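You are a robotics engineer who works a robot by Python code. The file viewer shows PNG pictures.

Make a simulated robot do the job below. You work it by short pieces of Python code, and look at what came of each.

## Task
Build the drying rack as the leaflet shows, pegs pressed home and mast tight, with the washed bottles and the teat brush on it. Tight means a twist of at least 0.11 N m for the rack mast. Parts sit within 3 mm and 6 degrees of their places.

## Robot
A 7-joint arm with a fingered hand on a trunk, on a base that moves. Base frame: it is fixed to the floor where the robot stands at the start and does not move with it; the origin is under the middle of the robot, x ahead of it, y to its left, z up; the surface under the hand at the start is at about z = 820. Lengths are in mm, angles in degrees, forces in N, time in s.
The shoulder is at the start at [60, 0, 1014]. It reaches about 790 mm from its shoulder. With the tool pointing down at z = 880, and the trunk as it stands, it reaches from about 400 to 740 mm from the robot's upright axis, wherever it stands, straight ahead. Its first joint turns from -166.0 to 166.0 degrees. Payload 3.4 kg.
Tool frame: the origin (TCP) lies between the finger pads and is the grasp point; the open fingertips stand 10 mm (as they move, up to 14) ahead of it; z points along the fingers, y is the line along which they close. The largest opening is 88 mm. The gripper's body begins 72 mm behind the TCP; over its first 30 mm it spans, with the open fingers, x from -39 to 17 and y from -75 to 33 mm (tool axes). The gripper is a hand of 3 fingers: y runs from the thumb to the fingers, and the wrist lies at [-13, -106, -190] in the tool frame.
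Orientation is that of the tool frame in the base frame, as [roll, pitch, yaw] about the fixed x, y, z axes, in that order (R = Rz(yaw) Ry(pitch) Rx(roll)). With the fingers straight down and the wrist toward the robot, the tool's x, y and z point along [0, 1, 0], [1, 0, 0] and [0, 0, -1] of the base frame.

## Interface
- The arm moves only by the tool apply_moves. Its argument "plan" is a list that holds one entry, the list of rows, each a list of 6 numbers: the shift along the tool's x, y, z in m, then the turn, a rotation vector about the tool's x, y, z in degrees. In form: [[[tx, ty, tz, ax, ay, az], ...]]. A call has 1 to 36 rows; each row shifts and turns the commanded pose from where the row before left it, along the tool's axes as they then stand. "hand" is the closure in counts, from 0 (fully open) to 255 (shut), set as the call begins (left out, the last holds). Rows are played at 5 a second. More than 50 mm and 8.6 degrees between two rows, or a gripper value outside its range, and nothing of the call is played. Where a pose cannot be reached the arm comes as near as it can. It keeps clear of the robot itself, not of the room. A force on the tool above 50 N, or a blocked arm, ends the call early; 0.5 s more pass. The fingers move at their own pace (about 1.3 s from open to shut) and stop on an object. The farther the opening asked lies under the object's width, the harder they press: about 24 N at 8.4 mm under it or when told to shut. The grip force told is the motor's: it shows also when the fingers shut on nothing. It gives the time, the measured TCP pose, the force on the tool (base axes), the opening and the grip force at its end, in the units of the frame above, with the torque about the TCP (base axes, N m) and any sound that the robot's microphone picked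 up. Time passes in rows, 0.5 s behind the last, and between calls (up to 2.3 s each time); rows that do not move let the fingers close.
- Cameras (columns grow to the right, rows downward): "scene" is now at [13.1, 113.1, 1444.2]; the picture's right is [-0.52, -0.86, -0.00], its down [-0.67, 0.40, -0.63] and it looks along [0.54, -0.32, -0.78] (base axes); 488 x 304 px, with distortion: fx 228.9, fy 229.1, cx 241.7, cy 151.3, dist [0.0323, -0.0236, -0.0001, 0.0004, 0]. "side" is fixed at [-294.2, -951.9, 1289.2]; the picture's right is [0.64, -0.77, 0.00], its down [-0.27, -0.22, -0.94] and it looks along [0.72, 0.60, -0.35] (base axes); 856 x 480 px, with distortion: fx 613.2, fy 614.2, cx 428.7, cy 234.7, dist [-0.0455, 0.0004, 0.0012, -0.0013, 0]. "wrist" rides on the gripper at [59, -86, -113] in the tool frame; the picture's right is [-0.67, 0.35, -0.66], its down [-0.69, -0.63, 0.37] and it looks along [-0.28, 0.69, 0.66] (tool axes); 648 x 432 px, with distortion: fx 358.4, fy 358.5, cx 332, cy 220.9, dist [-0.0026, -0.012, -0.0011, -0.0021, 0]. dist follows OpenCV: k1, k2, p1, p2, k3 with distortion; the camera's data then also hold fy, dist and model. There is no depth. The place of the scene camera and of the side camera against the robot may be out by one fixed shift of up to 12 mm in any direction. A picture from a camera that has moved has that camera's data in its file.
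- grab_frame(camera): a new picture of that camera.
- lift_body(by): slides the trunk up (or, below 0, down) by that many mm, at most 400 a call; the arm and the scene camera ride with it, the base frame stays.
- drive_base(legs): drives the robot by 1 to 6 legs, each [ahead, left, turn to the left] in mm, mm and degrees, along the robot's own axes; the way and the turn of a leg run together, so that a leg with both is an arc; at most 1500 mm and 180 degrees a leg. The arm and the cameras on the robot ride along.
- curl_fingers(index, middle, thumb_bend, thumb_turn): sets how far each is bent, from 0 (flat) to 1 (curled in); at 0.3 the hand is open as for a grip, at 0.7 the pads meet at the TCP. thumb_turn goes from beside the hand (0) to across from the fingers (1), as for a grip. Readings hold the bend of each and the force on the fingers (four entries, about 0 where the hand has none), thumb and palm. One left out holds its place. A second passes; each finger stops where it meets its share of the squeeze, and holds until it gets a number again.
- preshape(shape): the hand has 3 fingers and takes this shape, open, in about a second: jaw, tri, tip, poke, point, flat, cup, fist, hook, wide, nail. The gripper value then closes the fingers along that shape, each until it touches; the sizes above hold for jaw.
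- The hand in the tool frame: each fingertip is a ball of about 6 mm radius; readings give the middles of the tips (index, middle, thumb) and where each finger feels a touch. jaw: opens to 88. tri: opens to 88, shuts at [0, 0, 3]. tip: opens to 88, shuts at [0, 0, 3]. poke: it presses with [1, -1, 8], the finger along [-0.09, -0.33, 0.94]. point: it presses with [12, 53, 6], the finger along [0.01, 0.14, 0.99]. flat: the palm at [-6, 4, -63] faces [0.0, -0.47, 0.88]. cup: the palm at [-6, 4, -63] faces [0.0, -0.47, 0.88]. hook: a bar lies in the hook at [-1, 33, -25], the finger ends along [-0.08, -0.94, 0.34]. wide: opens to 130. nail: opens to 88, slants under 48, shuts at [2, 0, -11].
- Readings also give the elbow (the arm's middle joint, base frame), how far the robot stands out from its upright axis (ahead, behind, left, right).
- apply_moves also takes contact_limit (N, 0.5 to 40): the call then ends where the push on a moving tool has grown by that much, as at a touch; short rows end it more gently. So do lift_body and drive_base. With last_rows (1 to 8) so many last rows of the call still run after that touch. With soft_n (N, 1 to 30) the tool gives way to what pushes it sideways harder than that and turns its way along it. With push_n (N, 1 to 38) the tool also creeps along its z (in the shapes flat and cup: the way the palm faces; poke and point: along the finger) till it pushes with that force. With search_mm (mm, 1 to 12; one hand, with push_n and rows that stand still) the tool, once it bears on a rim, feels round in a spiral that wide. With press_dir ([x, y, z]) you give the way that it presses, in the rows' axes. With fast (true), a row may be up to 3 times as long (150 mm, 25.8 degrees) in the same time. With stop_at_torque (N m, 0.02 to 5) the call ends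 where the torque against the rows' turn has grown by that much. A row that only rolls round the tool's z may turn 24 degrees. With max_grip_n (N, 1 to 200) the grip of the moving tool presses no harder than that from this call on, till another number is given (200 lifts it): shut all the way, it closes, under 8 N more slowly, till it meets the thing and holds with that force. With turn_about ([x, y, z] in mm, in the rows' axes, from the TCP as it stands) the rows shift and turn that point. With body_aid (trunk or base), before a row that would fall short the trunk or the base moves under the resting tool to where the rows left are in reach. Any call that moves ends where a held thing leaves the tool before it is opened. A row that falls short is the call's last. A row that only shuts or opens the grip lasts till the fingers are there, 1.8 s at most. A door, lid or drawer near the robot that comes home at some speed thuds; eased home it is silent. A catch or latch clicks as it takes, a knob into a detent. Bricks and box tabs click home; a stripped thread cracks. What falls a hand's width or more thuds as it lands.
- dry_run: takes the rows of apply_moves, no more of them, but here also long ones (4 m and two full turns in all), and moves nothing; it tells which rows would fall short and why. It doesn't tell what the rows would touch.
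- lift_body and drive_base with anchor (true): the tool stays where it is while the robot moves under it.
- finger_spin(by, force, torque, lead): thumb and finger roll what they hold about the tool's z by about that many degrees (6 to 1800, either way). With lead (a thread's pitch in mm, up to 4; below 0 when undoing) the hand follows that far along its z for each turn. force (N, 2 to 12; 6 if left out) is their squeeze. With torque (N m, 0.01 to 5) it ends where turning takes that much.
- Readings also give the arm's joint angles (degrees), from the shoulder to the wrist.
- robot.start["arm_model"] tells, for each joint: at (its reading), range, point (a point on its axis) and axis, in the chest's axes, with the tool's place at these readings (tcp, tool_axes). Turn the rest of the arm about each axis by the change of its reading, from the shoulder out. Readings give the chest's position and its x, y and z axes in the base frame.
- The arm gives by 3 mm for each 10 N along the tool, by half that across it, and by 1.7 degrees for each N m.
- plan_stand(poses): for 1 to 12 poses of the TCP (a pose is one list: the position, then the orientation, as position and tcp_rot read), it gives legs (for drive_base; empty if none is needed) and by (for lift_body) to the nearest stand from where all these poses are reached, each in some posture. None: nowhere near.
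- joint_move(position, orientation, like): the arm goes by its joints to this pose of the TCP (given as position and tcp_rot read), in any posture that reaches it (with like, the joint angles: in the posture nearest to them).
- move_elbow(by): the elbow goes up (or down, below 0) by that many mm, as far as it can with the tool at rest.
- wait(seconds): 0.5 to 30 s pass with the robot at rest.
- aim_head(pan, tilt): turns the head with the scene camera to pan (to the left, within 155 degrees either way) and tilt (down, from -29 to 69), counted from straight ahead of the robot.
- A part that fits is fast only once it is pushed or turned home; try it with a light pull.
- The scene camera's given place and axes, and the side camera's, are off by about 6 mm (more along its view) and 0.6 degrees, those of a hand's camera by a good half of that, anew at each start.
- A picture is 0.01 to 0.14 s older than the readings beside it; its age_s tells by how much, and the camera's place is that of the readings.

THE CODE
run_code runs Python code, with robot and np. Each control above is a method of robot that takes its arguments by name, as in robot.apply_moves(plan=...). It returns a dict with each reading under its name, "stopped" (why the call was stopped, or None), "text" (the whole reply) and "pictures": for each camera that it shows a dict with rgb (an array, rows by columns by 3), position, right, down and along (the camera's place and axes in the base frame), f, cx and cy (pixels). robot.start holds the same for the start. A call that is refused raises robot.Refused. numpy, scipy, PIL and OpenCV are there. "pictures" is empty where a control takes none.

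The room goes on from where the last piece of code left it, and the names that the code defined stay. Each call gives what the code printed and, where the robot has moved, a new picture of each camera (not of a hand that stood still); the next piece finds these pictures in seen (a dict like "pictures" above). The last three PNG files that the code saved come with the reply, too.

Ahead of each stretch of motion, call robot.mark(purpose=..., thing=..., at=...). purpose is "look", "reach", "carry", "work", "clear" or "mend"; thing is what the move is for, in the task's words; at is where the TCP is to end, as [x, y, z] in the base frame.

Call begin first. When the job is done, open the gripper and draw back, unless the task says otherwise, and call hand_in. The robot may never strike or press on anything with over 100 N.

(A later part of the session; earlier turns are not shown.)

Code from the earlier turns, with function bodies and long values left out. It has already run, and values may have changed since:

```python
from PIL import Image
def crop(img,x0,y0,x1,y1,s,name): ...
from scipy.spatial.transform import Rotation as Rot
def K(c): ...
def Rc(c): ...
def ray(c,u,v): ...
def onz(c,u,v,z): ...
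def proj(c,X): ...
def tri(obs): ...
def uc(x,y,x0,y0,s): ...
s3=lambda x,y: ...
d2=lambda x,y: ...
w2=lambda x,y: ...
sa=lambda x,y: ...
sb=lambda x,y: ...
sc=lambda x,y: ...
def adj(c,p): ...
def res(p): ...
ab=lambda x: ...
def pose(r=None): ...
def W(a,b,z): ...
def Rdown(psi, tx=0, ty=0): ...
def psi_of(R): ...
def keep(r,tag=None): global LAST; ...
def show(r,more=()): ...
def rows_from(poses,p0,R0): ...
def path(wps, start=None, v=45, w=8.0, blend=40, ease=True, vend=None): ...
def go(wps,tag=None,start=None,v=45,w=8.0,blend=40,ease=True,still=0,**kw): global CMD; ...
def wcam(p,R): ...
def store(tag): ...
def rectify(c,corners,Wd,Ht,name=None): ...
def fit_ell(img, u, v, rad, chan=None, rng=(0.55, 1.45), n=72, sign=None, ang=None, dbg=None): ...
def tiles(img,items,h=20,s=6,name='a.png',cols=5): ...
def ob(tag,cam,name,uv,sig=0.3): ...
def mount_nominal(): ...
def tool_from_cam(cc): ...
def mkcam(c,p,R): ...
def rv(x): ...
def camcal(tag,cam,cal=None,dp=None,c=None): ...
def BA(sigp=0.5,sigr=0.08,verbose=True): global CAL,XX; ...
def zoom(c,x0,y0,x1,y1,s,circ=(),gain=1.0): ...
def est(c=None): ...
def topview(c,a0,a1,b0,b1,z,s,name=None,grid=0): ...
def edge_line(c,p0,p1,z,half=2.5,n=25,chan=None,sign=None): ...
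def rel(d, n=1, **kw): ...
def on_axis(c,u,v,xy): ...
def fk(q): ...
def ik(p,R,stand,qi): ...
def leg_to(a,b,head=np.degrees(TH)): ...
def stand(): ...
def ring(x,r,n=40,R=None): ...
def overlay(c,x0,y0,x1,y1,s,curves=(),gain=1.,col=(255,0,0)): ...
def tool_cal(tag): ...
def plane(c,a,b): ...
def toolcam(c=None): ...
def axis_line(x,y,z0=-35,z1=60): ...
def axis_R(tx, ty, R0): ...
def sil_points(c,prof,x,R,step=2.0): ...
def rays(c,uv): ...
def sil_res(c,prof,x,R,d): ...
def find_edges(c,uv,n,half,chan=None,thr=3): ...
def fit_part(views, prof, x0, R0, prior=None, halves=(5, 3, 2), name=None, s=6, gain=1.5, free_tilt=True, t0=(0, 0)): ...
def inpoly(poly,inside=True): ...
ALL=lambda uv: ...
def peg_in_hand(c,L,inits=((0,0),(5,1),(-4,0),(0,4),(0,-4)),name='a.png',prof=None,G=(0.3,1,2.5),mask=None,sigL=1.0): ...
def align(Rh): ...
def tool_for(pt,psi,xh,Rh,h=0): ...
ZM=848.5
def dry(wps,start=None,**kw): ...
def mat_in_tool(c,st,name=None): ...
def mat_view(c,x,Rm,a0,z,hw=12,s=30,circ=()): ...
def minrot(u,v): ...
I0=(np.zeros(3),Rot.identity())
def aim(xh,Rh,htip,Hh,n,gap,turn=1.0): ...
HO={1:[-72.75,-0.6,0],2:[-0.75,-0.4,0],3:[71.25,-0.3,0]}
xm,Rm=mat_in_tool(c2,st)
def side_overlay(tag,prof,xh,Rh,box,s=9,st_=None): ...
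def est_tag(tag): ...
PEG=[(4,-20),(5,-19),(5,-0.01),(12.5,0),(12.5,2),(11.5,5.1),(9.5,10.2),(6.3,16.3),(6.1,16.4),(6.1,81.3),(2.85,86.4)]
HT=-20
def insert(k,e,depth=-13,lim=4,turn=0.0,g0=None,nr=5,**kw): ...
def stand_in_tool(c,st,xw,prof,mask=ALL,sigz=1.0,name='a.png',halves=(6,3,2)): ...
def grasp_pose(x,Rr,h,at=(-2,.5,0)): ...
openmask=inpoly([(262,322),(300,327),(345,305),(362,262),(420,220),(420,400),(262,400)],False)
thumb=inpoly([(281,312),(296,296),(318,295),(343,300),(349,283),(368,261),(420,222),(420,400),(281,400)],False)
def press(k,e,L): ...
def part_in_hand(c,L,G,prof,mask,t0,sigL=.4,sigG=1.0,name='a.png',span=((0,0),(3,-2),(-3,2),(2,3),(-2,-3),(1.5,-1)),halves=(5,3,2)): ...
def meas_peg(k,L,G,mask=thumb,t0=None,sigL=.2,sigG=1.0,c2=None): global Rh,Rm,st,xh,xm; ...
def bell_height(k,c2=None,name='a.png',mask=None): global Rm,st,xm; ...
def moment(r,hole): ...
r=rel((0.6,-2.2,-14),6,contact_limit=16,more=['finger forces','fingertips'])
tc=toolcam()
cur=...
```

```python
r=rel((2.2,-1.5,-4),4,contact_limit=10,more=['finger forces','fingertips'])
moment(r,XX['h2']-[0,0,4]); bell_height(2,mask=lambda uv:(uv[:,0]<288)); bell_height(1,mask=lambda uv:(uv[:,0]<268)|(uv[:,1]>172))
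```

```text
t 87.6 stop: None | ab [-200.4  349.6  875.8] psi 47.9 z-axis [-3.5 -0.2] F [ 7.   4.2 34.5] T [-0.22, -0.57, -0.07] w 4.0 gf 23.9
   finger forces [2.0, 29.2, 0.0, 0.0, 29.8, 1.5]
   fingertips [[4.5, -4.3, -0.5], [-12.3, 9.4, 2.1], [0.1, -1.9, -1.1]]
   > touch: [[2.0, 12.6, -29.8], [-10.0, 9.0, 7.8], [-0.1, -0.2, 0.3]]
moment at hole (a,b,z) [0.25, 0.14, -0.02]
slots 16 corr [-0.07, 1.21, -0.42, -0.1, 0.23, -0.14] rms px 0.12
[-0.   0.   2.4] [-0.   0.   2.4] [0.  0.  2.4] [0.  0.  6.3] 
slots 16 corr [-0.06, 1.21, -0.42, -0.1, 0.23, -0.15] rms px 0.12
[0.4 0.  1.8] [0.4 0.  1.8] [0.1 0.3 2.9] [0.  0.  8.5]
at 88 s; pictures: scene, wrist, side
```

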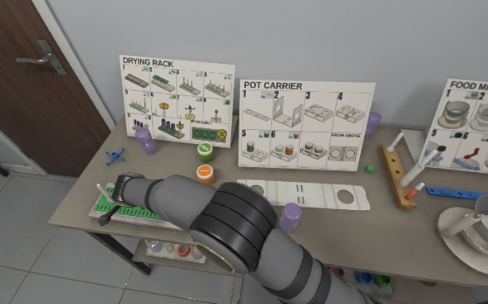

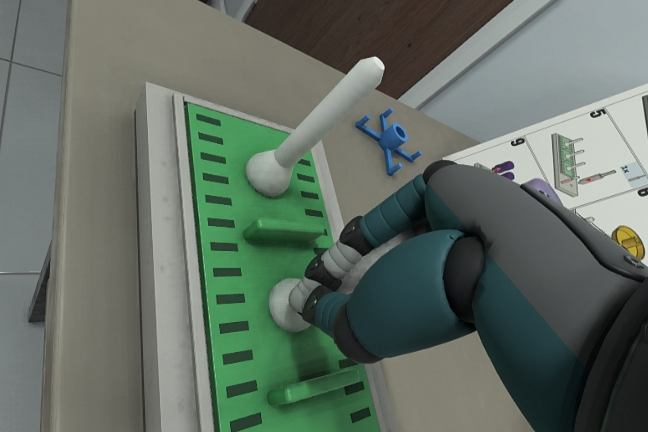

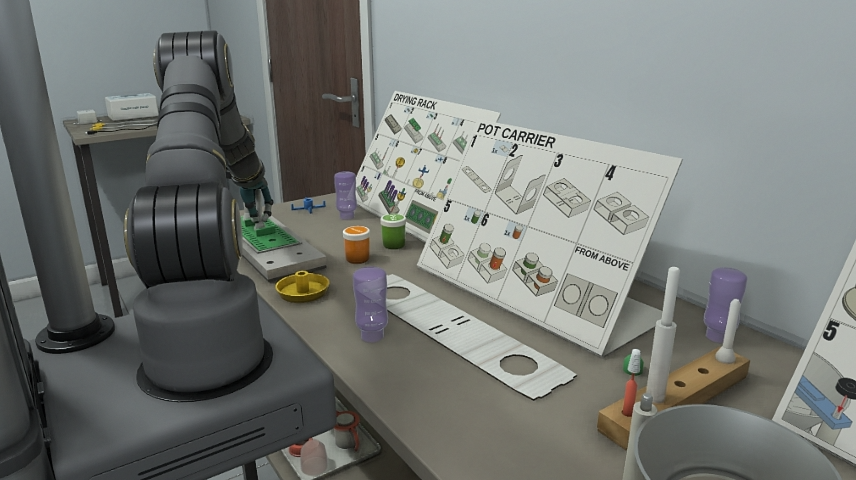

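```python
r=rel((0.3,0,-5),4,contact_limit=9,more=['finger forces','fingertips'])
moment(r,XX['h2']-[0,0,4]); bell_height(2,mask=lambda uv:(uv[:,0]<288)); bell_height(1,mask=lambda uv:(uv[:,0]<268)|(uv[:,1]>172))
```

```text
t 88.8 stop: None | ab [-199.2  349.7  875.1] psi 47.9 z-axis [-3.8  0. ] F [ 7.4  2.4 40.8] T [-0.27, -0.67, -0.07] w 4.3 gf 23.9
   finger forces [2.7, 29.5, 0.1, 0.1, 32.3, 5.8]
   fingertips [[4.5, -4.3, -0.5], [-12.3, 9.4, 2.1], [0.1, -1.9, -1.1]]
   > touch: [[2.6, 12.5, -29.8], [-10.6, 9.3, 7.8], [-0.4, 0.4, 0.5]]
moment at hole (a,b,z) [0.39, 0.07, -0.02]
slots 16 corr [0.34, -0.11, -0.05, 0.02, 0.2, -0.18] rms px 0.13
[0.1 0.  2.1] [0.1 0.  2.1] [-0.   0.   4.5] [-0.  -0.   8.6] 
slots 16 corr [0.34, -0.1, -0.04, 0.01, 0.21, -0.18] rms px 0.13
[0.4 0.  1.8] [0.4 0.  1.8] [0.1 0.3 2.9] [0.  0.  7.6]
at 89 s; pictures: scene, wrist, side
```

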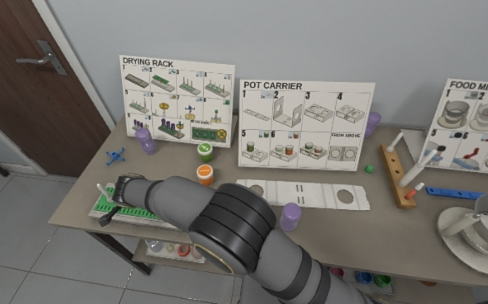

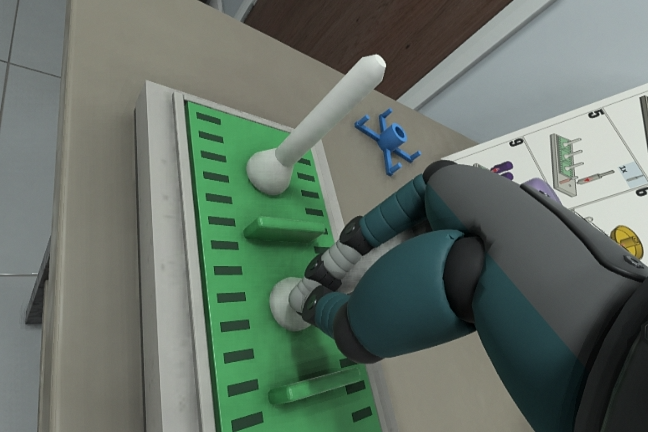

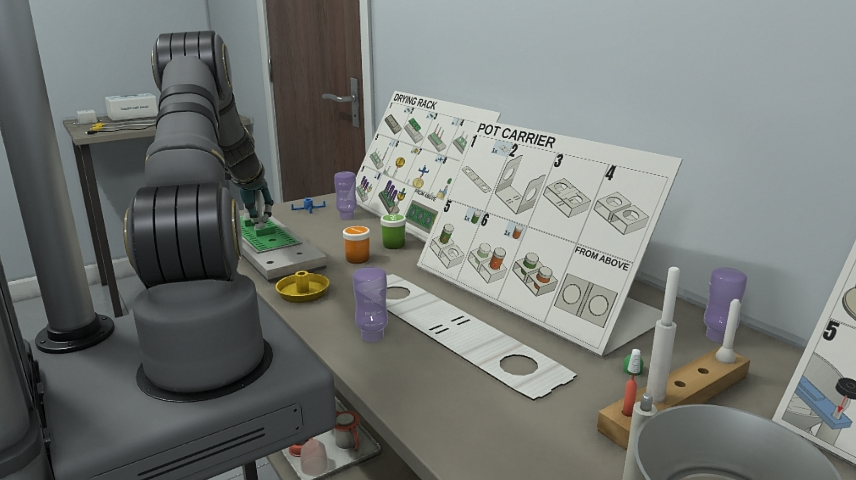

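```python
robot.mark(purpose='clear',thing='second peg',at=[float(v) for v in W(-203,352,955)])
r=rel((-3,1.5,20),2,more=['finger forces'])
r=rel((0,0,3),2,still=1,hand=135,more=['finger forces','fingertips'])
st=est(); p,R=st
r=go([(p+[0,0,78],R)],'p2clear',start=st,v=35)
c2=robot.grab_frame(camera='wrist')['pictures']['wrist']; st=est(c2); xm,Rm=mat_in_tool(c2,st)
def peg_report(c2,ks):
    for k in ks:
        x,R=fit_part([(toolcam(c2),ALL,1)],PEG[3:],xm+Rm.apply(np.array(HO[k])+[0,0,1]),Rm,name='abc'[k-1]+'.png',prior=lambda x,R:np.r_[(Rm.inv().apply(x-xm)-HO[k])[:2]/1,Rm.inv().apply(R.as_matrix()[:,2])[:2]*57.3/1])
        print('peg',k,'base',Rm.inv().apply(x-xm),'tilt',Rm.inv().apply(R.as_matrix()[:,2])*57.3)
peg_report(c2,[1,2])
```

```text
t 89.6 stop: None | ab [-201.2  349.1  875.2] psi 47.8 z-axis [-2.4 -0.9] F [ 9.8  1.1 10.1] T [-0.25, -0.29, -0.07] w 3.2 gf 23.9
   finger forces [2.7, 20.3, 0.1, 0.0, 25.9, 0.7]
   > touch: [[3.0, 12.7, -29.5], [-10.1, 8.3, 9.5], [0.1, 0.3, -0.3]]
t 90.8 stop: None | ab [-204.4  347.   876.7] psi 48.0 z-axis [-2.7 -1.7] F [ 0.3 -0.3  1.2] T [0.01, -0.07, -0.03] w 29.3 gf 0.0
   finger forces [0.1, 0.1, 0.1, 0.1, 0.0, 2.3]
   fingertips [[5.2, 18.9, 3.8], [-11.1, 28.3, 3.1], [0.1, -21.1, 2.4]]
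t 92.1 stop: None | ab [-203.8  347.8  952.9] psi 48.0 z-axis [-2.7 -1.8] F [0.5 0.2 0.5] T [-0.01, -0.01, 0.03] w 41.1 gf 0.0
slots 15 corr [0.32, 0.7, -0.52, 0.01, 0.11, -0.1] rms px 0.14
fit origin [35.07, 57.18, 104.16] up [3.6, 0.3, -57.2] rms 0.09 [141]
peg 1 base [-72.7  -0.1   1.8] tilt [-0.  -0.8 57.3]
fit origin [-12.78, 3.34, 101.23] up [3.2, 1.1, -57.2] rms 0.11 [161]
peg 2 base [-0.6 -0.1  1.5] tilt [-0.4  0.  57.3]
at 92 s; pictures: scene, wrist, side, a.png, b.png
```

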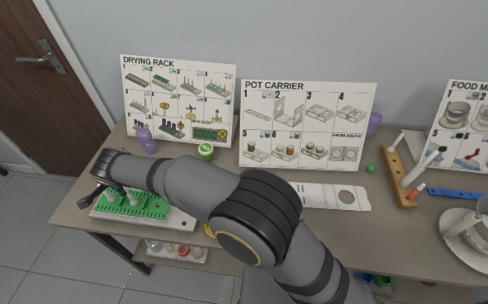

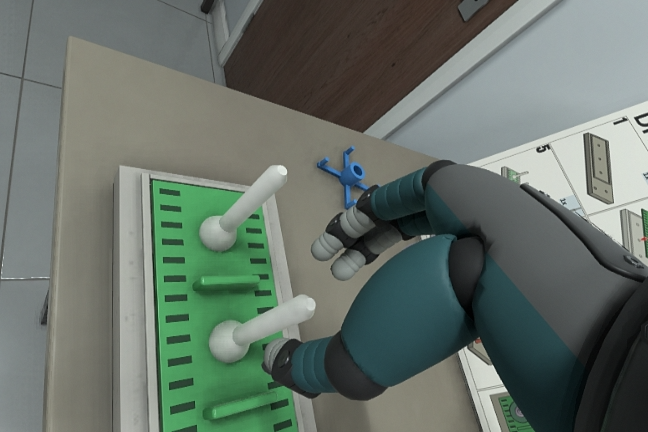

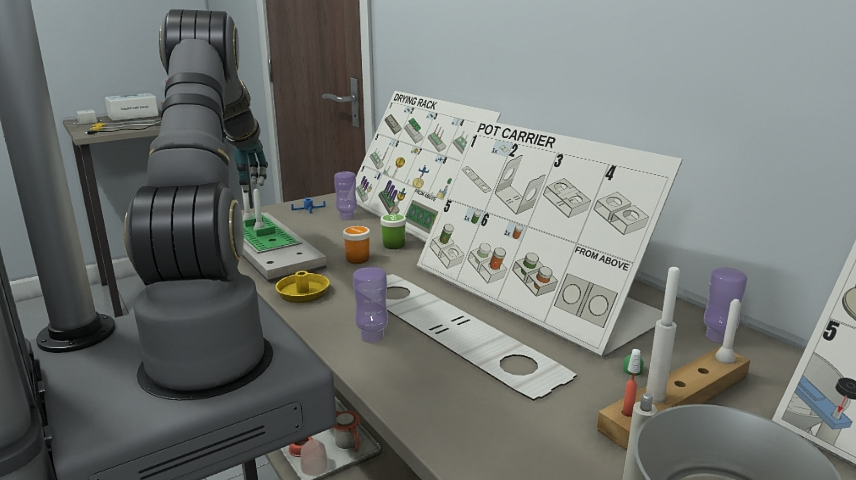

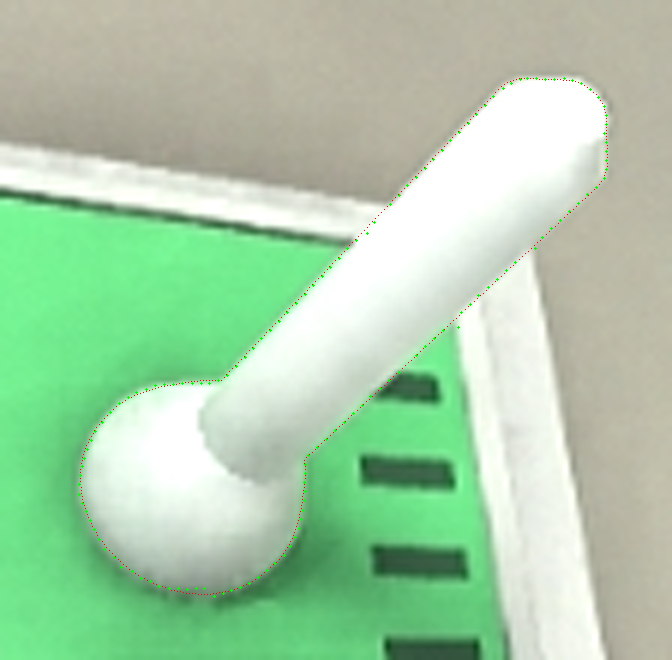

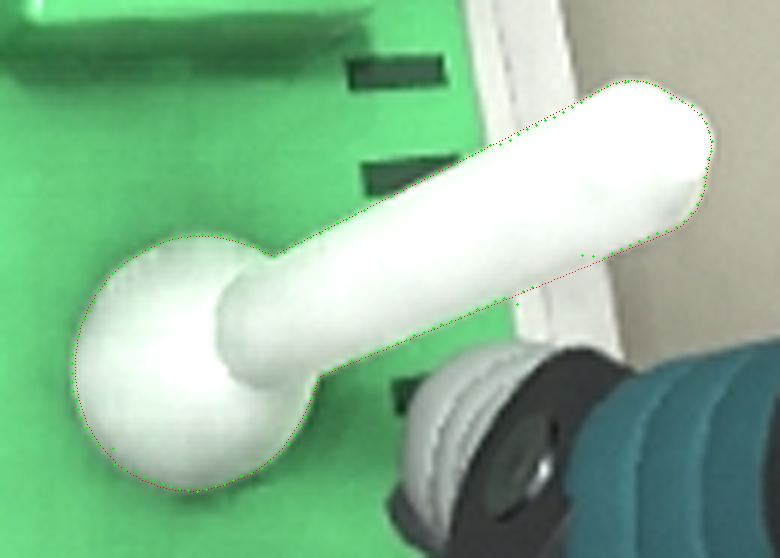

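```python
store('p2clear')
R3=Rdown(-30); P3=W(634.3,689,846.7); g3=P3-R3.apply([-1.7,0.3,0]); g3[2]=902.5
robot.mark(purpose='reach',thing='third peg',at=[float(v) for v in g3])
wp=[(W(-80,400,995),Rdown(30)),(W(380,510,1000),Rdown(-28)),(W(580,630,978),Rdown(-30)),(g3+[0,0,52],R3)]
if dry(wp,st,blend=40):
    r=go(wp,'prep3',start=st,blend=40,still=1); show(r,['joint angles'])
    c2=robot.grab_frame(camera='wrist')['pictures']['wrist']; st=est(c2)
    x,Rr=stand_in_tool(c2,st,P3,PEG[3:],name='b.png')
    if np.hypot(x[0]+1.7,x[1])<6 and 102<x[2]<114:
        tg=grasp_pose(x,st[1].inv(),55.5,at=(-1.7,.3,0))
        r=go([(tg[0]*[1,1,.3],tg[1]),tg],'p3down',start=I0,v=18,blend=5,still=1)
        c2=robot.grab_frame(camera='wrist')['pictures']['wrist']; st=est(c2)
        x,Rr=stand_in_tool(c2,st,P3,PEG[3:],mask=openmask)
```

```text
p2clear cam in tool [  60.3  -86.7 -111.8]
23 every row is in reach

t 97.7 stop: None | ab [634.8 688.3 956.1] psi -30.0 z-axis [-0.3  0.2] F [ 0.9 -0.2  0.7] T [-0.01, -0.02, 0.0] w 41.1 gf 0.0
t 97.7 stop: None | ab [634.8 688.3 956.1] psi -30.0 z-axis [-0.3  0.2] F [ 0.9 -0.2  0.7] T [-0.01, -0.02, 0.0] w 41.1 gf 0.0
   joint angles [19.9, 58.6, -17.4, 43.9, 17.3, 42.2, -3.3]
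fit origin [-0.96, 0.54, 109.54] up [0.2, -0.2, -57.3] rms 0.11 [162]
in tool [ -1.    0.5 109.5] world [635.6 689.  845.3] shift [ 1.3  0.  -1.4]
t 99.0 stop: None | ab [631.2 689.6 902.1] psi -29.9 z-axis [ 0.3 -0.1] F [ 0.6 -0.8 -0.6] T [-0.02, 0.0, 0.03] w 41.1 gf 0.1
fit origin [-2.25, 1.41, 56.12] up [-0.6, -0.1, -57.3] rms 0.09 [167]
in tool [-2.3  1.4 56.1] world [635.4 689.5 846.4] shift [ 1.1  0.5 -0.3]
at 99 s; pictures: scene, wrist, side, b.png, a.png
```

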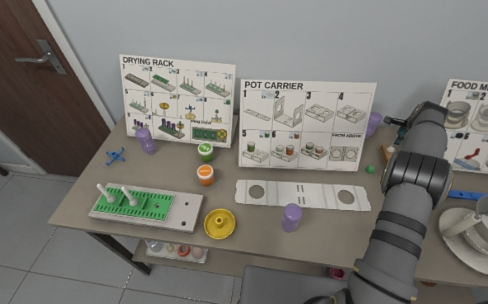

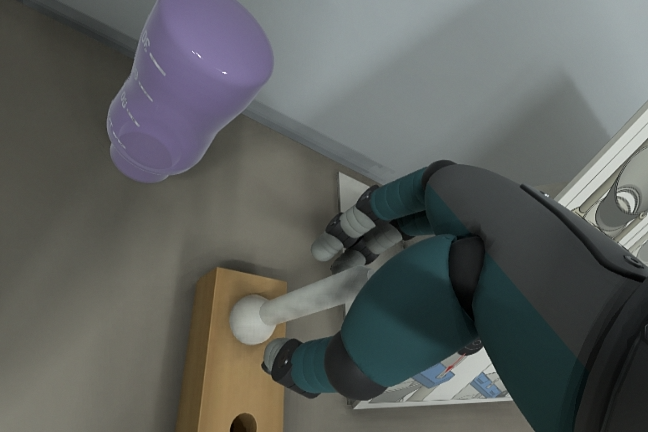

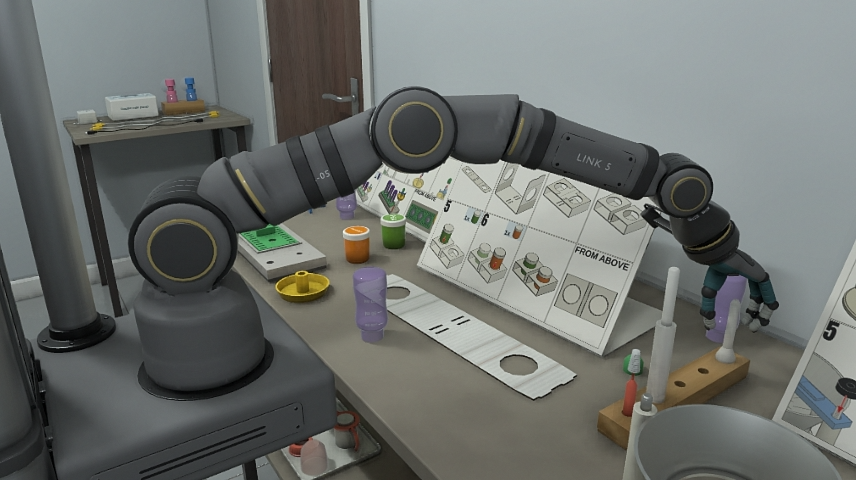

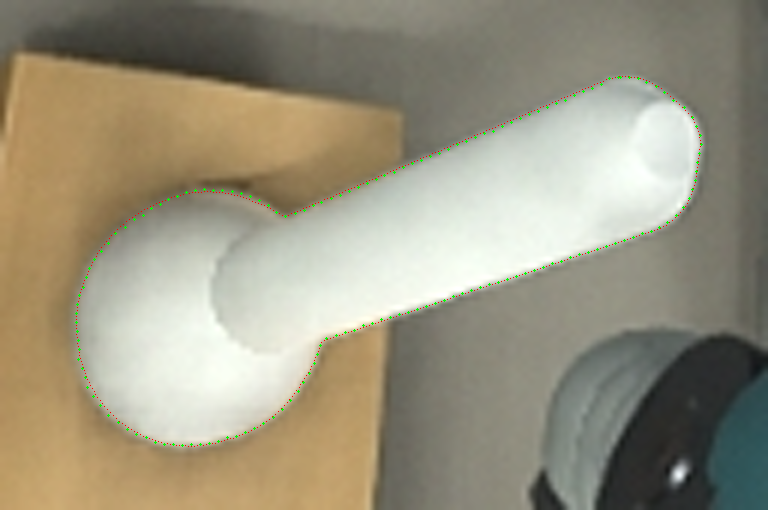

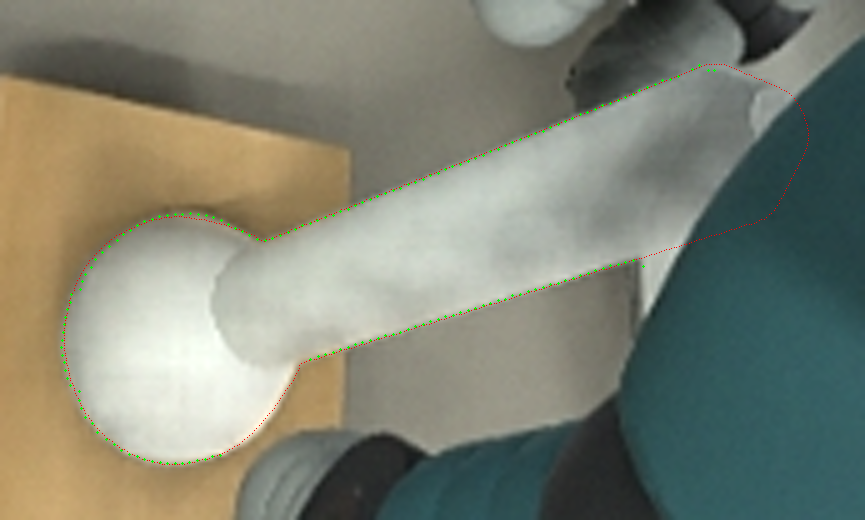

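```python
store('p3down')
r=keep(robot.apply_moves(plan=[[[-0.0012,0.0008,0,0,0,0],[0]*6,[0]*6,[0]*6]],hand=246)); show(r,['finger forces','fingertips'])
if min(r['finger forces'][0],r['finger forces'][1],r['finger forces'][4])>1:
    robot.mark(purpose='carry',thing='third peg',at=[float(v) for v in W(-130,355,903)])
    r=rel((0,0,28),3,contact_limit=8,more=['finger forces','fingertips'])
    c2=robot.grab_frame(camera='wrist')['pictures']['wrist']; st=est(c2)
    xh,Rh=part_in_hand(c2,55.8,(-2,0,2.5),PEG,thumb,(1,0),sigL=.3,name='b.png')
    H3=XX['h3']
    wp=[(W(590,625,975),Rdown(-32)),(W(400,510,1000),Rdown(-30)),(W(0,410,990),Rdown(22)),tool_for([H3[0],H3[1],ZM+38],40,xh,Rh,HT),tool_for([H3[0],H3[1],ZM+10],40,xh,Rh,HT)]
    if not r['stopped'] and r['grasp_force']>4 and dry(wp,st,blend=30):
        r=go(wp,'h3hover',start=st,blend=30,still=1); show(r,['joint angles','finger forces','fingertips'])
        HO[3]=[71.6,-0.2,0]; e=meas_peg(3,55.8,(-2.5,0,2.5))
        Image.fromarray(mat_view(robot.grab_frame(camera='wrist')['pictures']['wrist'],xm,Rm,72,-4.2,circ=[(HO[3][0]-72,HO[3][1],5.4)])).save('c.png')
```

```text
p3down cam in tool [  58.   -85.3 -113.6]
t 100.3 stop: None | ab [634.3 691.3 903.1] psi -30.0 z-axis [ 0.3 -0.2] F [-0.5  1.2  0.4] T [0.01, -0.01, 0.02] w 8.0 gf 2.1
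   finger forces [0.1, 0.2, 0.0, 0.1, 0.1, 0.0]
   fingertips [[5.7, 10.7, 4.0], [-9.8, 7.8, 4.0], [0.1, -12.9, 2.5]]
at 100 s; pictures: scene, wrist, side
```

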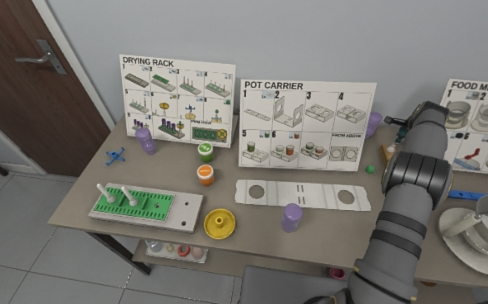

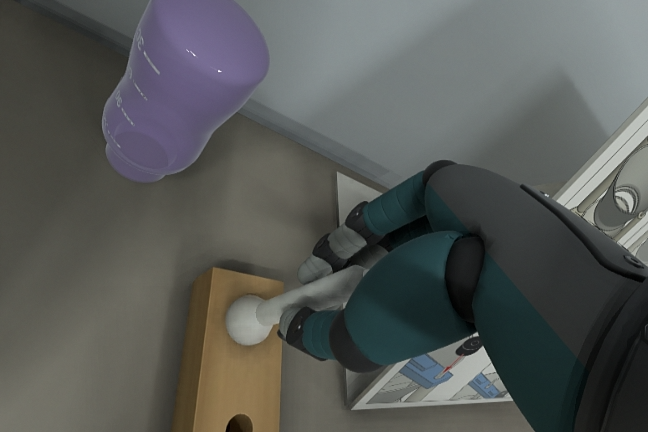

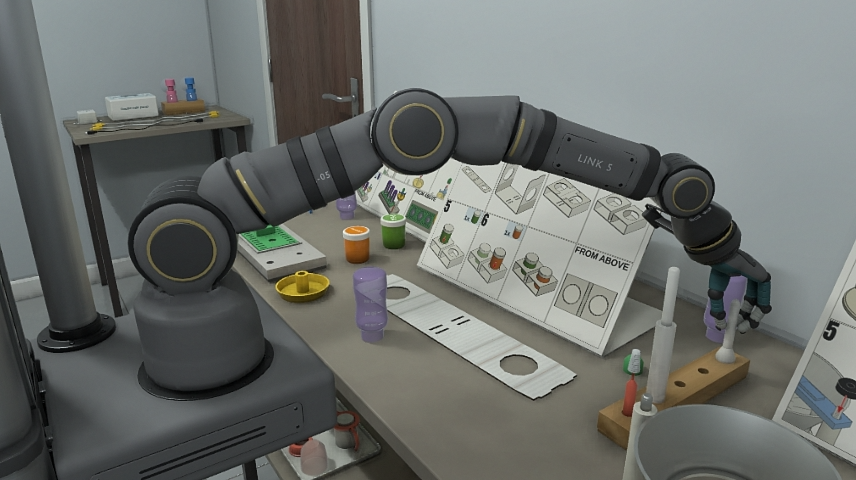

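```python
r=keep(robot.wait(seconds=0.6)); show(r,['finger forces','fingertips'])
if min(r['finger forces'][0],r['finger forces'][1],r['finger forces'][4])>1:
    robot.mark(purpose='carry',thing='third peg',at=[float(v) for v in W(-130,355,903)])
    r=rel((0,0,28),3,contact_limit=8,more=['finger forces','fingertips'])
    c2=robot.grab_frame(camera='wrist')['pictures']['wrist']; st=est(c2)
    xh,Rh=part_in_hand(c2,55.8,(-2,0,2.5),PEG,thumb,(1,0),sigL=.3,name='b.png')
    H3=XX['h3']
    wp=[(W(590,625,975),Rdown(-32)),(W(400,510,1000),Rdown(-30)),(W(0,410,990),Rdown(22)),tool_for([H3[0],H3[1],ZM+38],40,xh,Rh,HT),tool_for([H3[0],H3[1],ZM+10],40,xh,Rh,HT)]
    if not r['stopped'] and r['grasp_force']>4 and dry(wp,st,blend=30):
        r=go(wp,'h3hover',start=st,blend=30,still=1); show(r,['joint angles','finger forces','fingertips'])
        HO[3]=[71.6,-0.2,0]; e=meas_peg(3,55.8,(-2.5,0,2.5))
        Image.fromarray(mat_view(robot.grab_frame(camera='wrist')['pictures']['wrist'],xm,Rm,72,-4.2,circ=[(HO[3][0]-72,HO[3][1],5.4)])).save('c.png')
```

```text
t 100.9 stop: None | ab [634.3 691.3 903. ] psi -30.0 z-axis [ 0.3 -0.2] F [ 0.4  0.  -0.1] T [-0.01, 0.01, -0.02] w 7.1 gf 7.7
   finger forces [4.0, 2.2, 0.1, 0.1, 5.7, 0.0]
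   fingertips [[5.7, 9.9, 3.0], [-8.8, 5.8, 3.3], [0.4, -9.3, 1.5]]
   > touch: [[3.9, 4.6, 3.5], [-5.3, 3.5, 3.3], [-0.7, -4.8, 1.7]]
t 102.6 stop: None | ab [634.4 690.4 929. ] psi -30.0 z-axis [ 0.3 -0.3] F [-0.4  0.4 -1.5] T [-0.03, -0.02, 0.03] w 5.4 gf 6.1
   finger forces [4.2, 1.6, 0.1, 0.0, 5.3, 0.0]
   fingertips [[4.9, 8.9, 2.7], [-9.7, 5.0, 3.0], [1.0, -10.6, 2.7]]
   > touch: [[2.9, 5.7, 3.4], [-4.4, 3.1, 2.4], [0.4, -5.7, 0.9]]
fit origin [-0.56, -1.83, 55.74] up [-1.0, 2.0, -57.3] rms 0.13 [152]
at grip [-1.5  0.   2.5] tip [-0.2 -2.5 75.7]
22 every row is in reach

t 108.6 stop: None | ab [-131.4  354.4  933.3] psi 40.0 z-axis [-0.6  2.4] F [-0.1  0.7  0.1] T [0.0, -0.02, 0.01] w 2.9 gf 3.1
   > touch: [[4.4, 4.6, 4.5], [-5.0, 3.4, 3.3], [1.0, -6.3, 2.7]]
t 108.6 stop: None | ab [-131.4  354.4  933.3] psi 40.0 z-axis [-0.6  2.4] F [-0.1  0.7  0.1] T [0.0, -0.02, 0.01] w 2.9 gf 3.1
   joint angles [-72.0, 29.5, -6.7, 96.5, -38.2, 23.4, 58.1]
   finger forces [3.2, 1.6, 0.0, 0.0, 3.7, 0.0]
   fingertips [[5.1, 8.9, 3.8], [-9.1, 4.8, 2.3], [1.4, -10.7, 3.1]]
   > touch: [[4.4, 4.6, 4.5], [-5.0, 3.4, 3.3], [1.0, -6.3, 2.7]]
fit origin [-1.33, -1.59, 55.78] up [0.7, 1.4, -57.3] rms 0.08 [148]
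at grip [-0.7 -0.3  2.5] tip [-1.6 -2.1 75.8]
slots 26 corr [-0.2, 0.25, -0.45, -0.1, 0.22, -0.2] rms px 0.15
tip in mat [0.3 0.6 9.2] tilt [-1.1 -1.8 57.3]
at 109 s; pictures: scene, wrist, side, b.png, a.png, c.png
```

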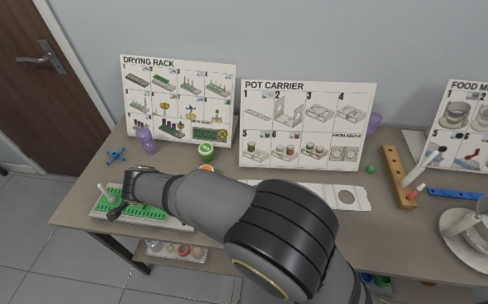

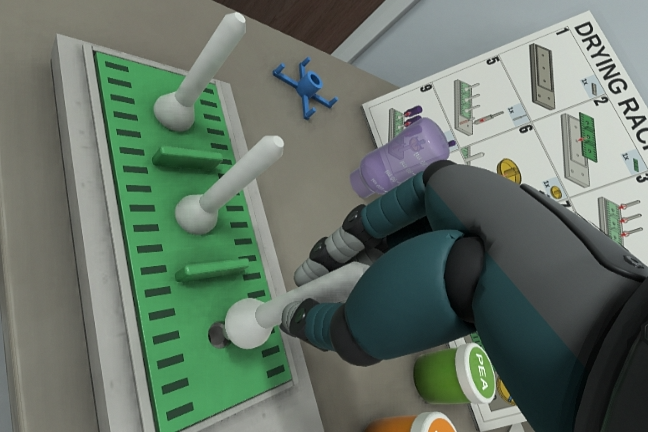

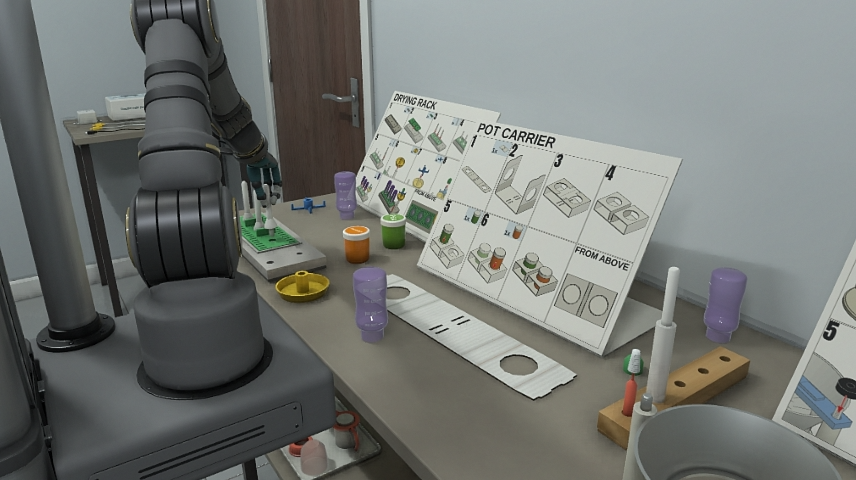

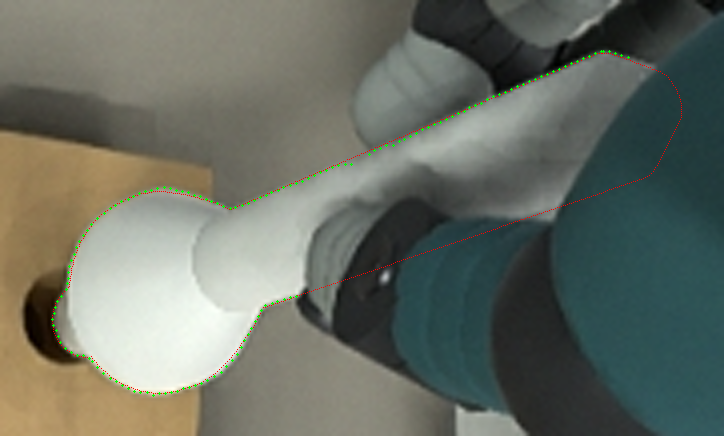

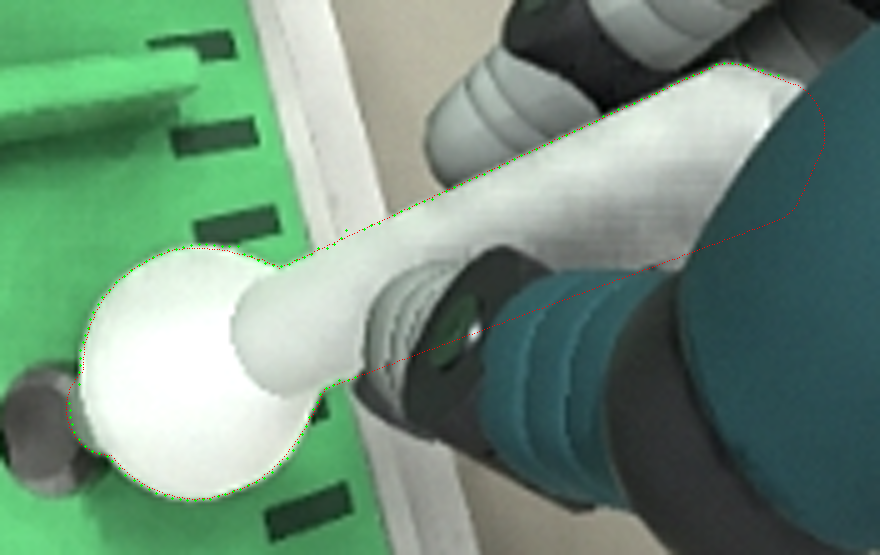

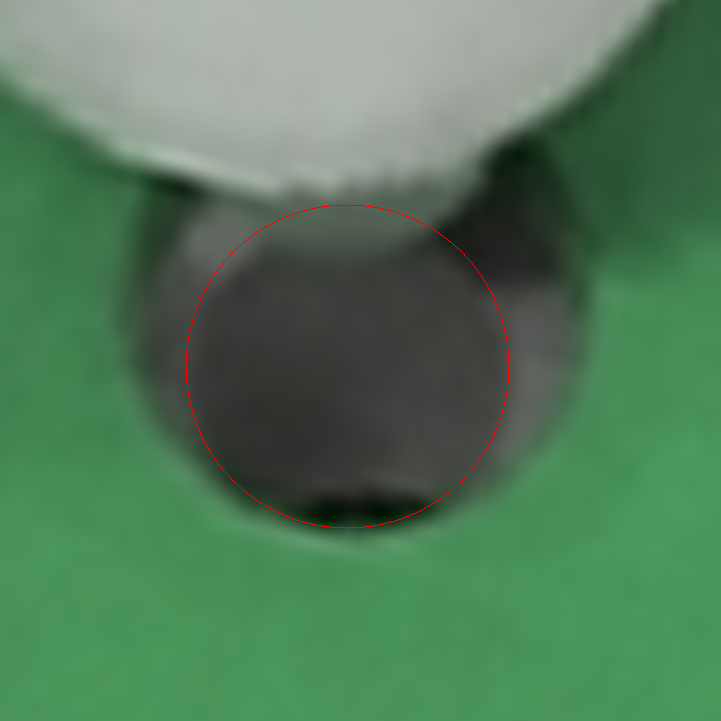

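```python
store('h3hover')
r=insert(3,e,turn=1.0,lim=3,g0=5,depth=-1.5,nr=2)
e=meas_peg(3,55.8,(-1,0,2.5))
if e[2]>-4 and np.hypot(*e[:2])<3:
    r=insert(3,e,turn=0,lim=4,g0=min(e[2],-1.5),depth=-14,nr=5)
    e=meas_peg(3,55.5,(-1,0,2.5),sigL=.4); moment(r,XX['h3']-[0,0,4])
```

```text
h3hover cam in tool [  59.7  -87.6 -113.6]
t 109.8 stop: None | ab [-130.1  356.5  923.8] psi 39.8 z-axis [-1.7  0.5] F [-0.  -0.9  0.8] T [0.0, -0.01, 0.0] w 2.3 gf 2.0
   finger forces [2.7, 1.2, 0.1, 0.0, 3.1, 0.0]
   fingertips [[5.1, 8.9, 3.8], [-9.0, 5.3, 4.8], [1.4, -10.7, 3.1]]
   > touch: [[3.6, 5.1, 3.6], [-5.5, 3.1, 3.5], [1.2, -5.0, 3.7]]
fit origin [-0.11, -1.98, 55.78] up [-0.7, 1.8, -57.3] rms 0.08 [151]
at grip [-0.8 -0.3  2.5] tip [ 0.1 -2.6 75.8]
slots 27 corr [-0.13, -0.09, -0.28, -0.05, 0.11, -0.14] rms px 0.13
tip in mat [-1.2 -0.3 -1.2] tilt [ 1.   1.2 57.3]
t 111.4 stop: stopped in row 5: the force on the tool changed by as much as was asked; the commanded pose now lies on the row's line, as far along as the tool got | ab [-129.9  357.4  920.6] psi 39.8 z-axis [-1.8  0.6] F [-0.6 -0.5  0.1] T [-0.02, -0.01, -0.01] w 2.1 gf 2.4
   finger forces [2.4, 1.2, 0.0, 0.0, 2.5, 0.0]
   fingertips [[5.1, 7.8, 3.9], [-9.8, 6.0, 4.6], [-0.2, -9.9, 2.5]]
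   > touch: [[3.2, 5.7, 3.5], [-4.9, 2.5, 3.6], [1.6, -7.0, 3.5]]
fit origin [-2.73, -1.8, 54.67] up [1.8, 1.9, -57.2] rms 0.10 [144]
at grip [-1.1 -0.   2.6] tip [-3.4 -2.5 74.7]
slots 27 corr [0.54, 0.4, -0.37, -0.03, 0.16, -0.1] rms px 0.15
tip in mat [ 2.1  2.7 -3.6] tilt [-1.  -0.3 57.3]
moment at hole (a,b,z) [0.05, -0.06, -0.01]
at 111 s; pictures: scene, wrist, side, a.png
```

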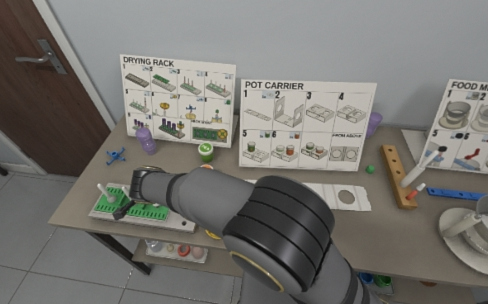

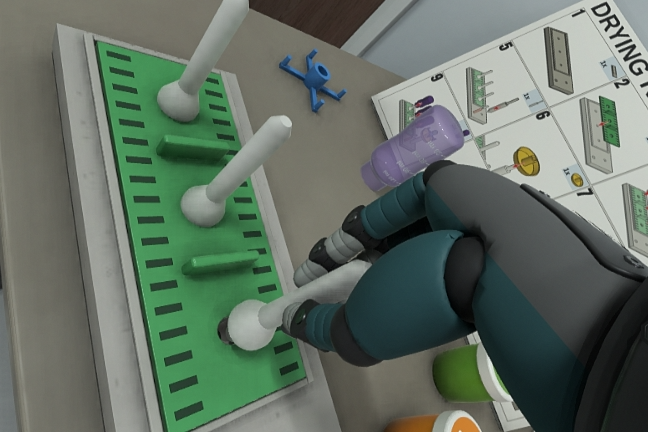

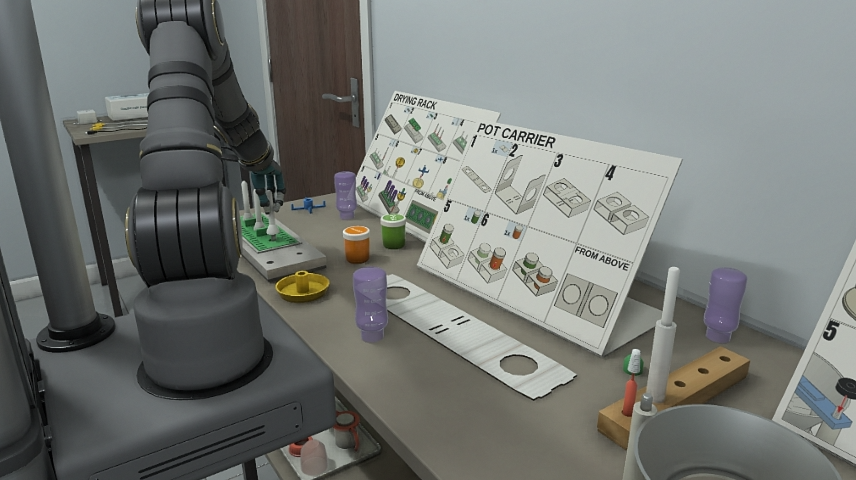

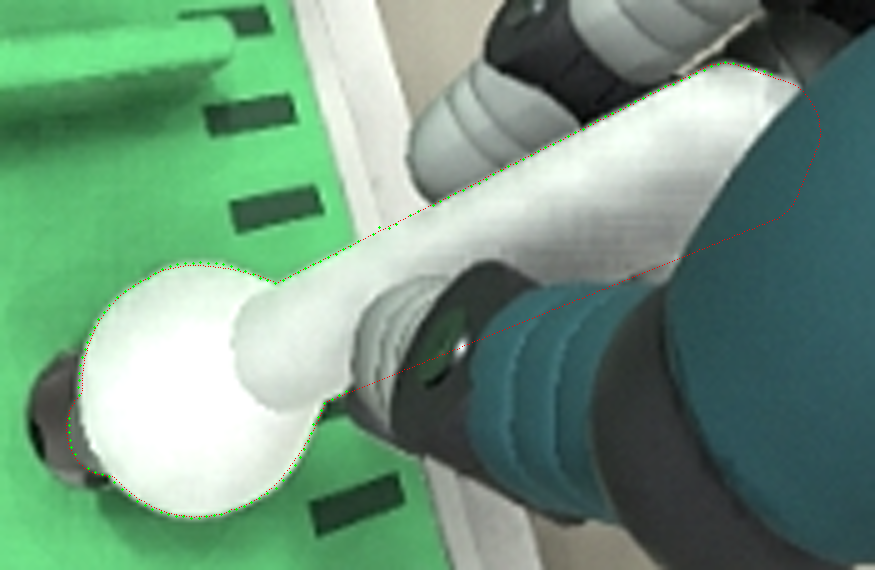

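```python
n=Rm.as_matrix()[:,2]; Hh=xm+Rm.apply(HO[3]); t1=aim(xh,Rh,HT,Hh,n,e[2]+1.5,0)
r=keep(robot.apply_moves(plan=[rows_from([(n*1.5,t1[1]),t1],*I0)])); show(r,['finger forces'])
e=meas_peg(3,54.7,(-1,0,2.5),sigL=.3)
if np.hypot(*e[:2])<0.9:
    r=insert(3,e,turn=0,lim=4,g0=e[2]-2,depth=-14,nr=4)
    e=meas_peg(3,54.7,(-1,0,2.5),sigL=.4); moment(r,XX['h3']-[0,0,4])
Image.fromarray(mat_view(robot.grab_frame(camera='wrist')['pictures']['wrist'],xm,Rm,72,-4.2,circ=[(HO[3][0]-72,HO[3][1],5.4)])).save('c.png')
```

```text
t 112.3 stop: None | ab [-130.2  354.6  921.1] psi 39.9 z-axis [-1.7  0.6] F [ 0.2  0.4 -0.3] T [0.0, 0.01, 0.01] w 4.0 gf 3.6
   finger forces [2.9, 1.0, 0.0, 0.0, 2.8, 0.0]
   > touch: [[3.8, 5.0, 4.3], [-5.8, 2.6, 3.2], [1.3, -5.6, 3.5]]
fit origin [-4.32, -1.71, 54.27] up [3.5, 2.2, -57.2] rms 0.08 [142]
at grip [-1.2  0.2  2.6] tip [-5.5 -2.5 74.2]
slots 27 corr [0.16, 0.69, -1.22, -0.02, 0.17, -0.17] rms px 0.15
tip in mat [ 3.1  1.  -1.9] tilt [-2.4 -1.3 57.2]
at 112 s; pictures: scene, wrist, side, a.png, c.png
```

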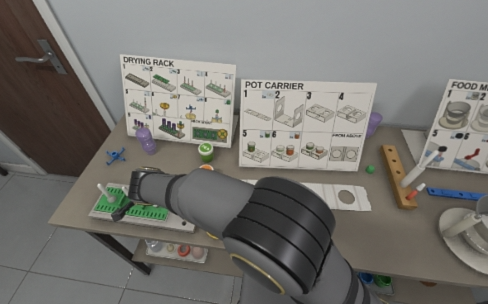

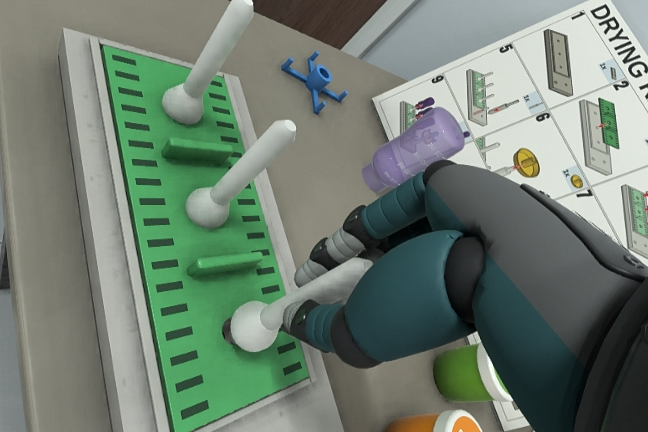

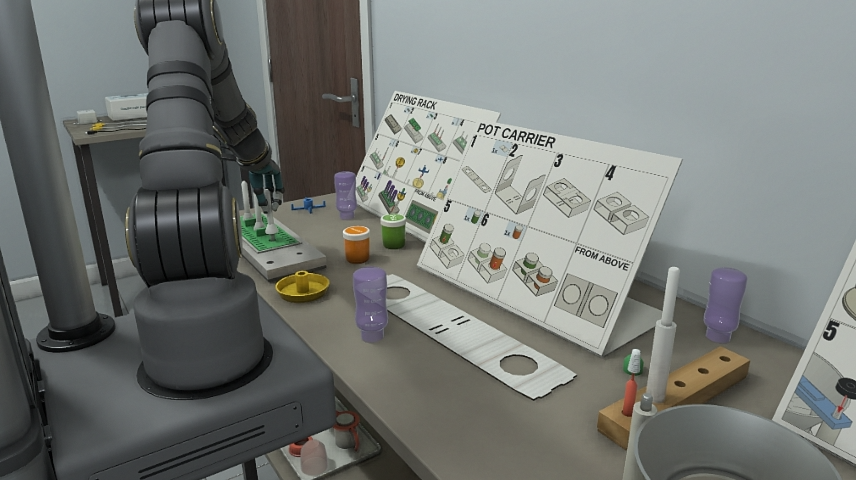

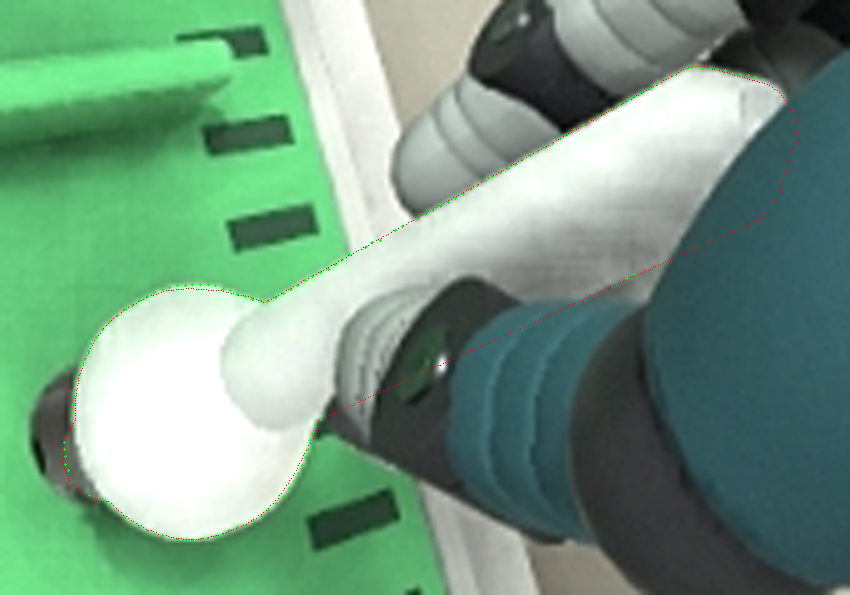

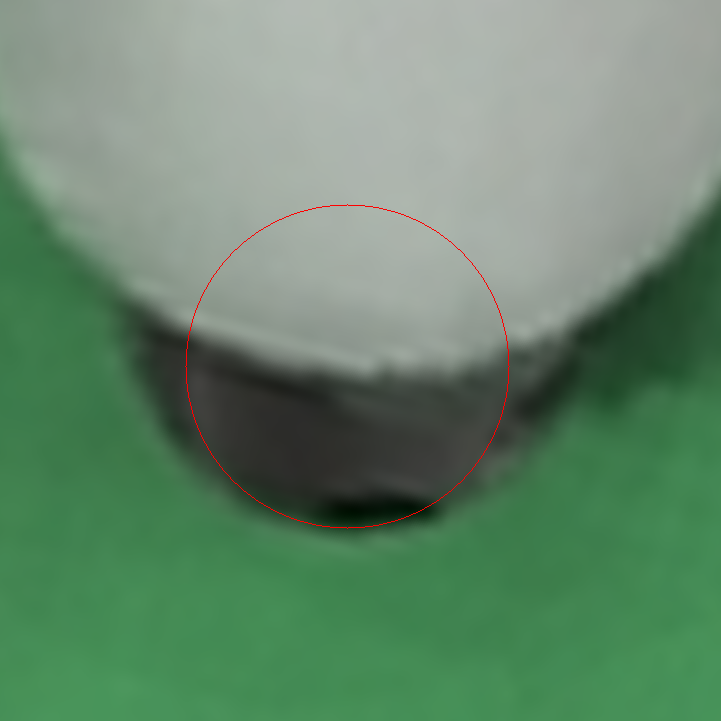

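```python
def servo_in(k,e,L,G,nmax=3):
    for it in range(nmax):
        n=Rm.as_matrix()[:,2]; Hh=xm+Rm.apply(HO[k]); tip0=xh+Rh.apply([0,0,HT])
        t1=aim(xh,Rh,HT,Hh,n,-2.2,0.6)
        r=keep(robot.apply_moves(plan=[rows_from([t1],*I0)])); show(r,['finger forces'])
        e=meas_peg(k,L,G,sigL=.3); dt=Rm.inv().apply(xh+Rh.apply([0,0,HT])-tip0); print('creep',dt)
        if np.hypot(*(e[:2]+dt[:2]*.4))<1.0:
            n=Rm.as_matrix()[:,2]; d=-Rm.apply([*((e[:2]+dt[:2]*.4)*.7),0])
            r=keep(robot.apply_moves(plan=[rows_from([(d-n*2.5*i,Rot.identity()) for i in range(1,6)],*I0)],contact_limit=4)); show(r,['finger forces'])
            return meas_peg(k,L,G,sigL=.4)
    return e
e=servo_in(3,e,54.3,(-1.2,0.2,2.5))
```

```text
t 113.1 stop: None | ab [-130.8  353.6  920.9] psi 40.0 z-axis [-3.1 -0.2] F [-0.4  0.4  0.4] T [0.02, -0.02, 0.05] w 1.5 gf 0.4
   finger forces [1.9, 1.4, 0.0, 0.0, 1.7, 0.1]
   > touch: [[2.6, 5.0, 4.3], [-5.0, 3.3, 3.8], [-0.3, -6.1, 2.8]]
fit origin [-4.41, -0.16, 54.25] up [3.7, -0.5, -57.2] rms 0.07 [135]
at grip [-1.1 -0.6  2.6] tip [-5.7  0.  74.2]
slots 27 corr [0.09, -0.06, -1.05, -0.09, 0.17, -0.16] rms px 0.16
tip in mat [-1.4  2.5 -2.6] tilt [ 0.5 -2.8 57.2]
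creep [-1.5  2.   0.1]
t 113.9 stop: None | ab [-130.9  355.1  921.4] psi 39.8 z-axis [-2.9 -1.8] F [-0.1  0.4 -0.1] T [0.0, 0.04, -0.01] w 3.3 gf 3.3
   finger forces [2.6, 1.5, 0.1, 0.1, 3.1, 0.1]
   > touch: [[3.7, 5.0, 3.3], [-4.4, 3.0, 3.8], [1.4, -6.0, 3.5]]
fit origin [-1.65, -0.99, 54.25] up [1.0, 0.9, -57.3] rms 0.09 [147]
at grip [-0.7 -0.2  2.5] tip [-2.  -1.3 74.2]
slots 27 corr [0.44, 0.84, -0.48, -0.09, 0.22, -0.09] rms px 0.15
tip in mat [-2.3 -2.7 -1. ] tilt [ 1.3  1.7 57.3]
creep [-2.  -3.4  0.2]
t 114.7 stop: None | ab [-128.9  355.9  919.8] psi 39.8 z-axis [-1.9 -0.8] F [ 0.3  0.2 -0.1] T [0.02, -0.01, -0.01] w 5.9 gf 4.1
   finger forces [1.6, 1.0, 0.0, 0.0, 1.7, 0.1]
   > touch: [[3.6, 5.3, 3.4], [-4.7, 3.3, 2.8], [0.1, -6.3, 2.0]]
fit origin [-2.59, -0.66, 54.23] up [1.9, 0.7, -57.3] rms 0.07 [141]
at grip [-0.9 -0.1  2.5] tip [-3.3 -0.9 74.2]
slots 27 corr [0.91, 0.23, 0.39, -0.01, 0.18, -0.18] rms px 0.16
tip in mat [ 1.1  0.9 -2.6] tilt [-0.1  0.  57.3]
creep [ 0.7  1.1 -0. ]
at 115 s; pictures: scene, wrist, side, a.png
```

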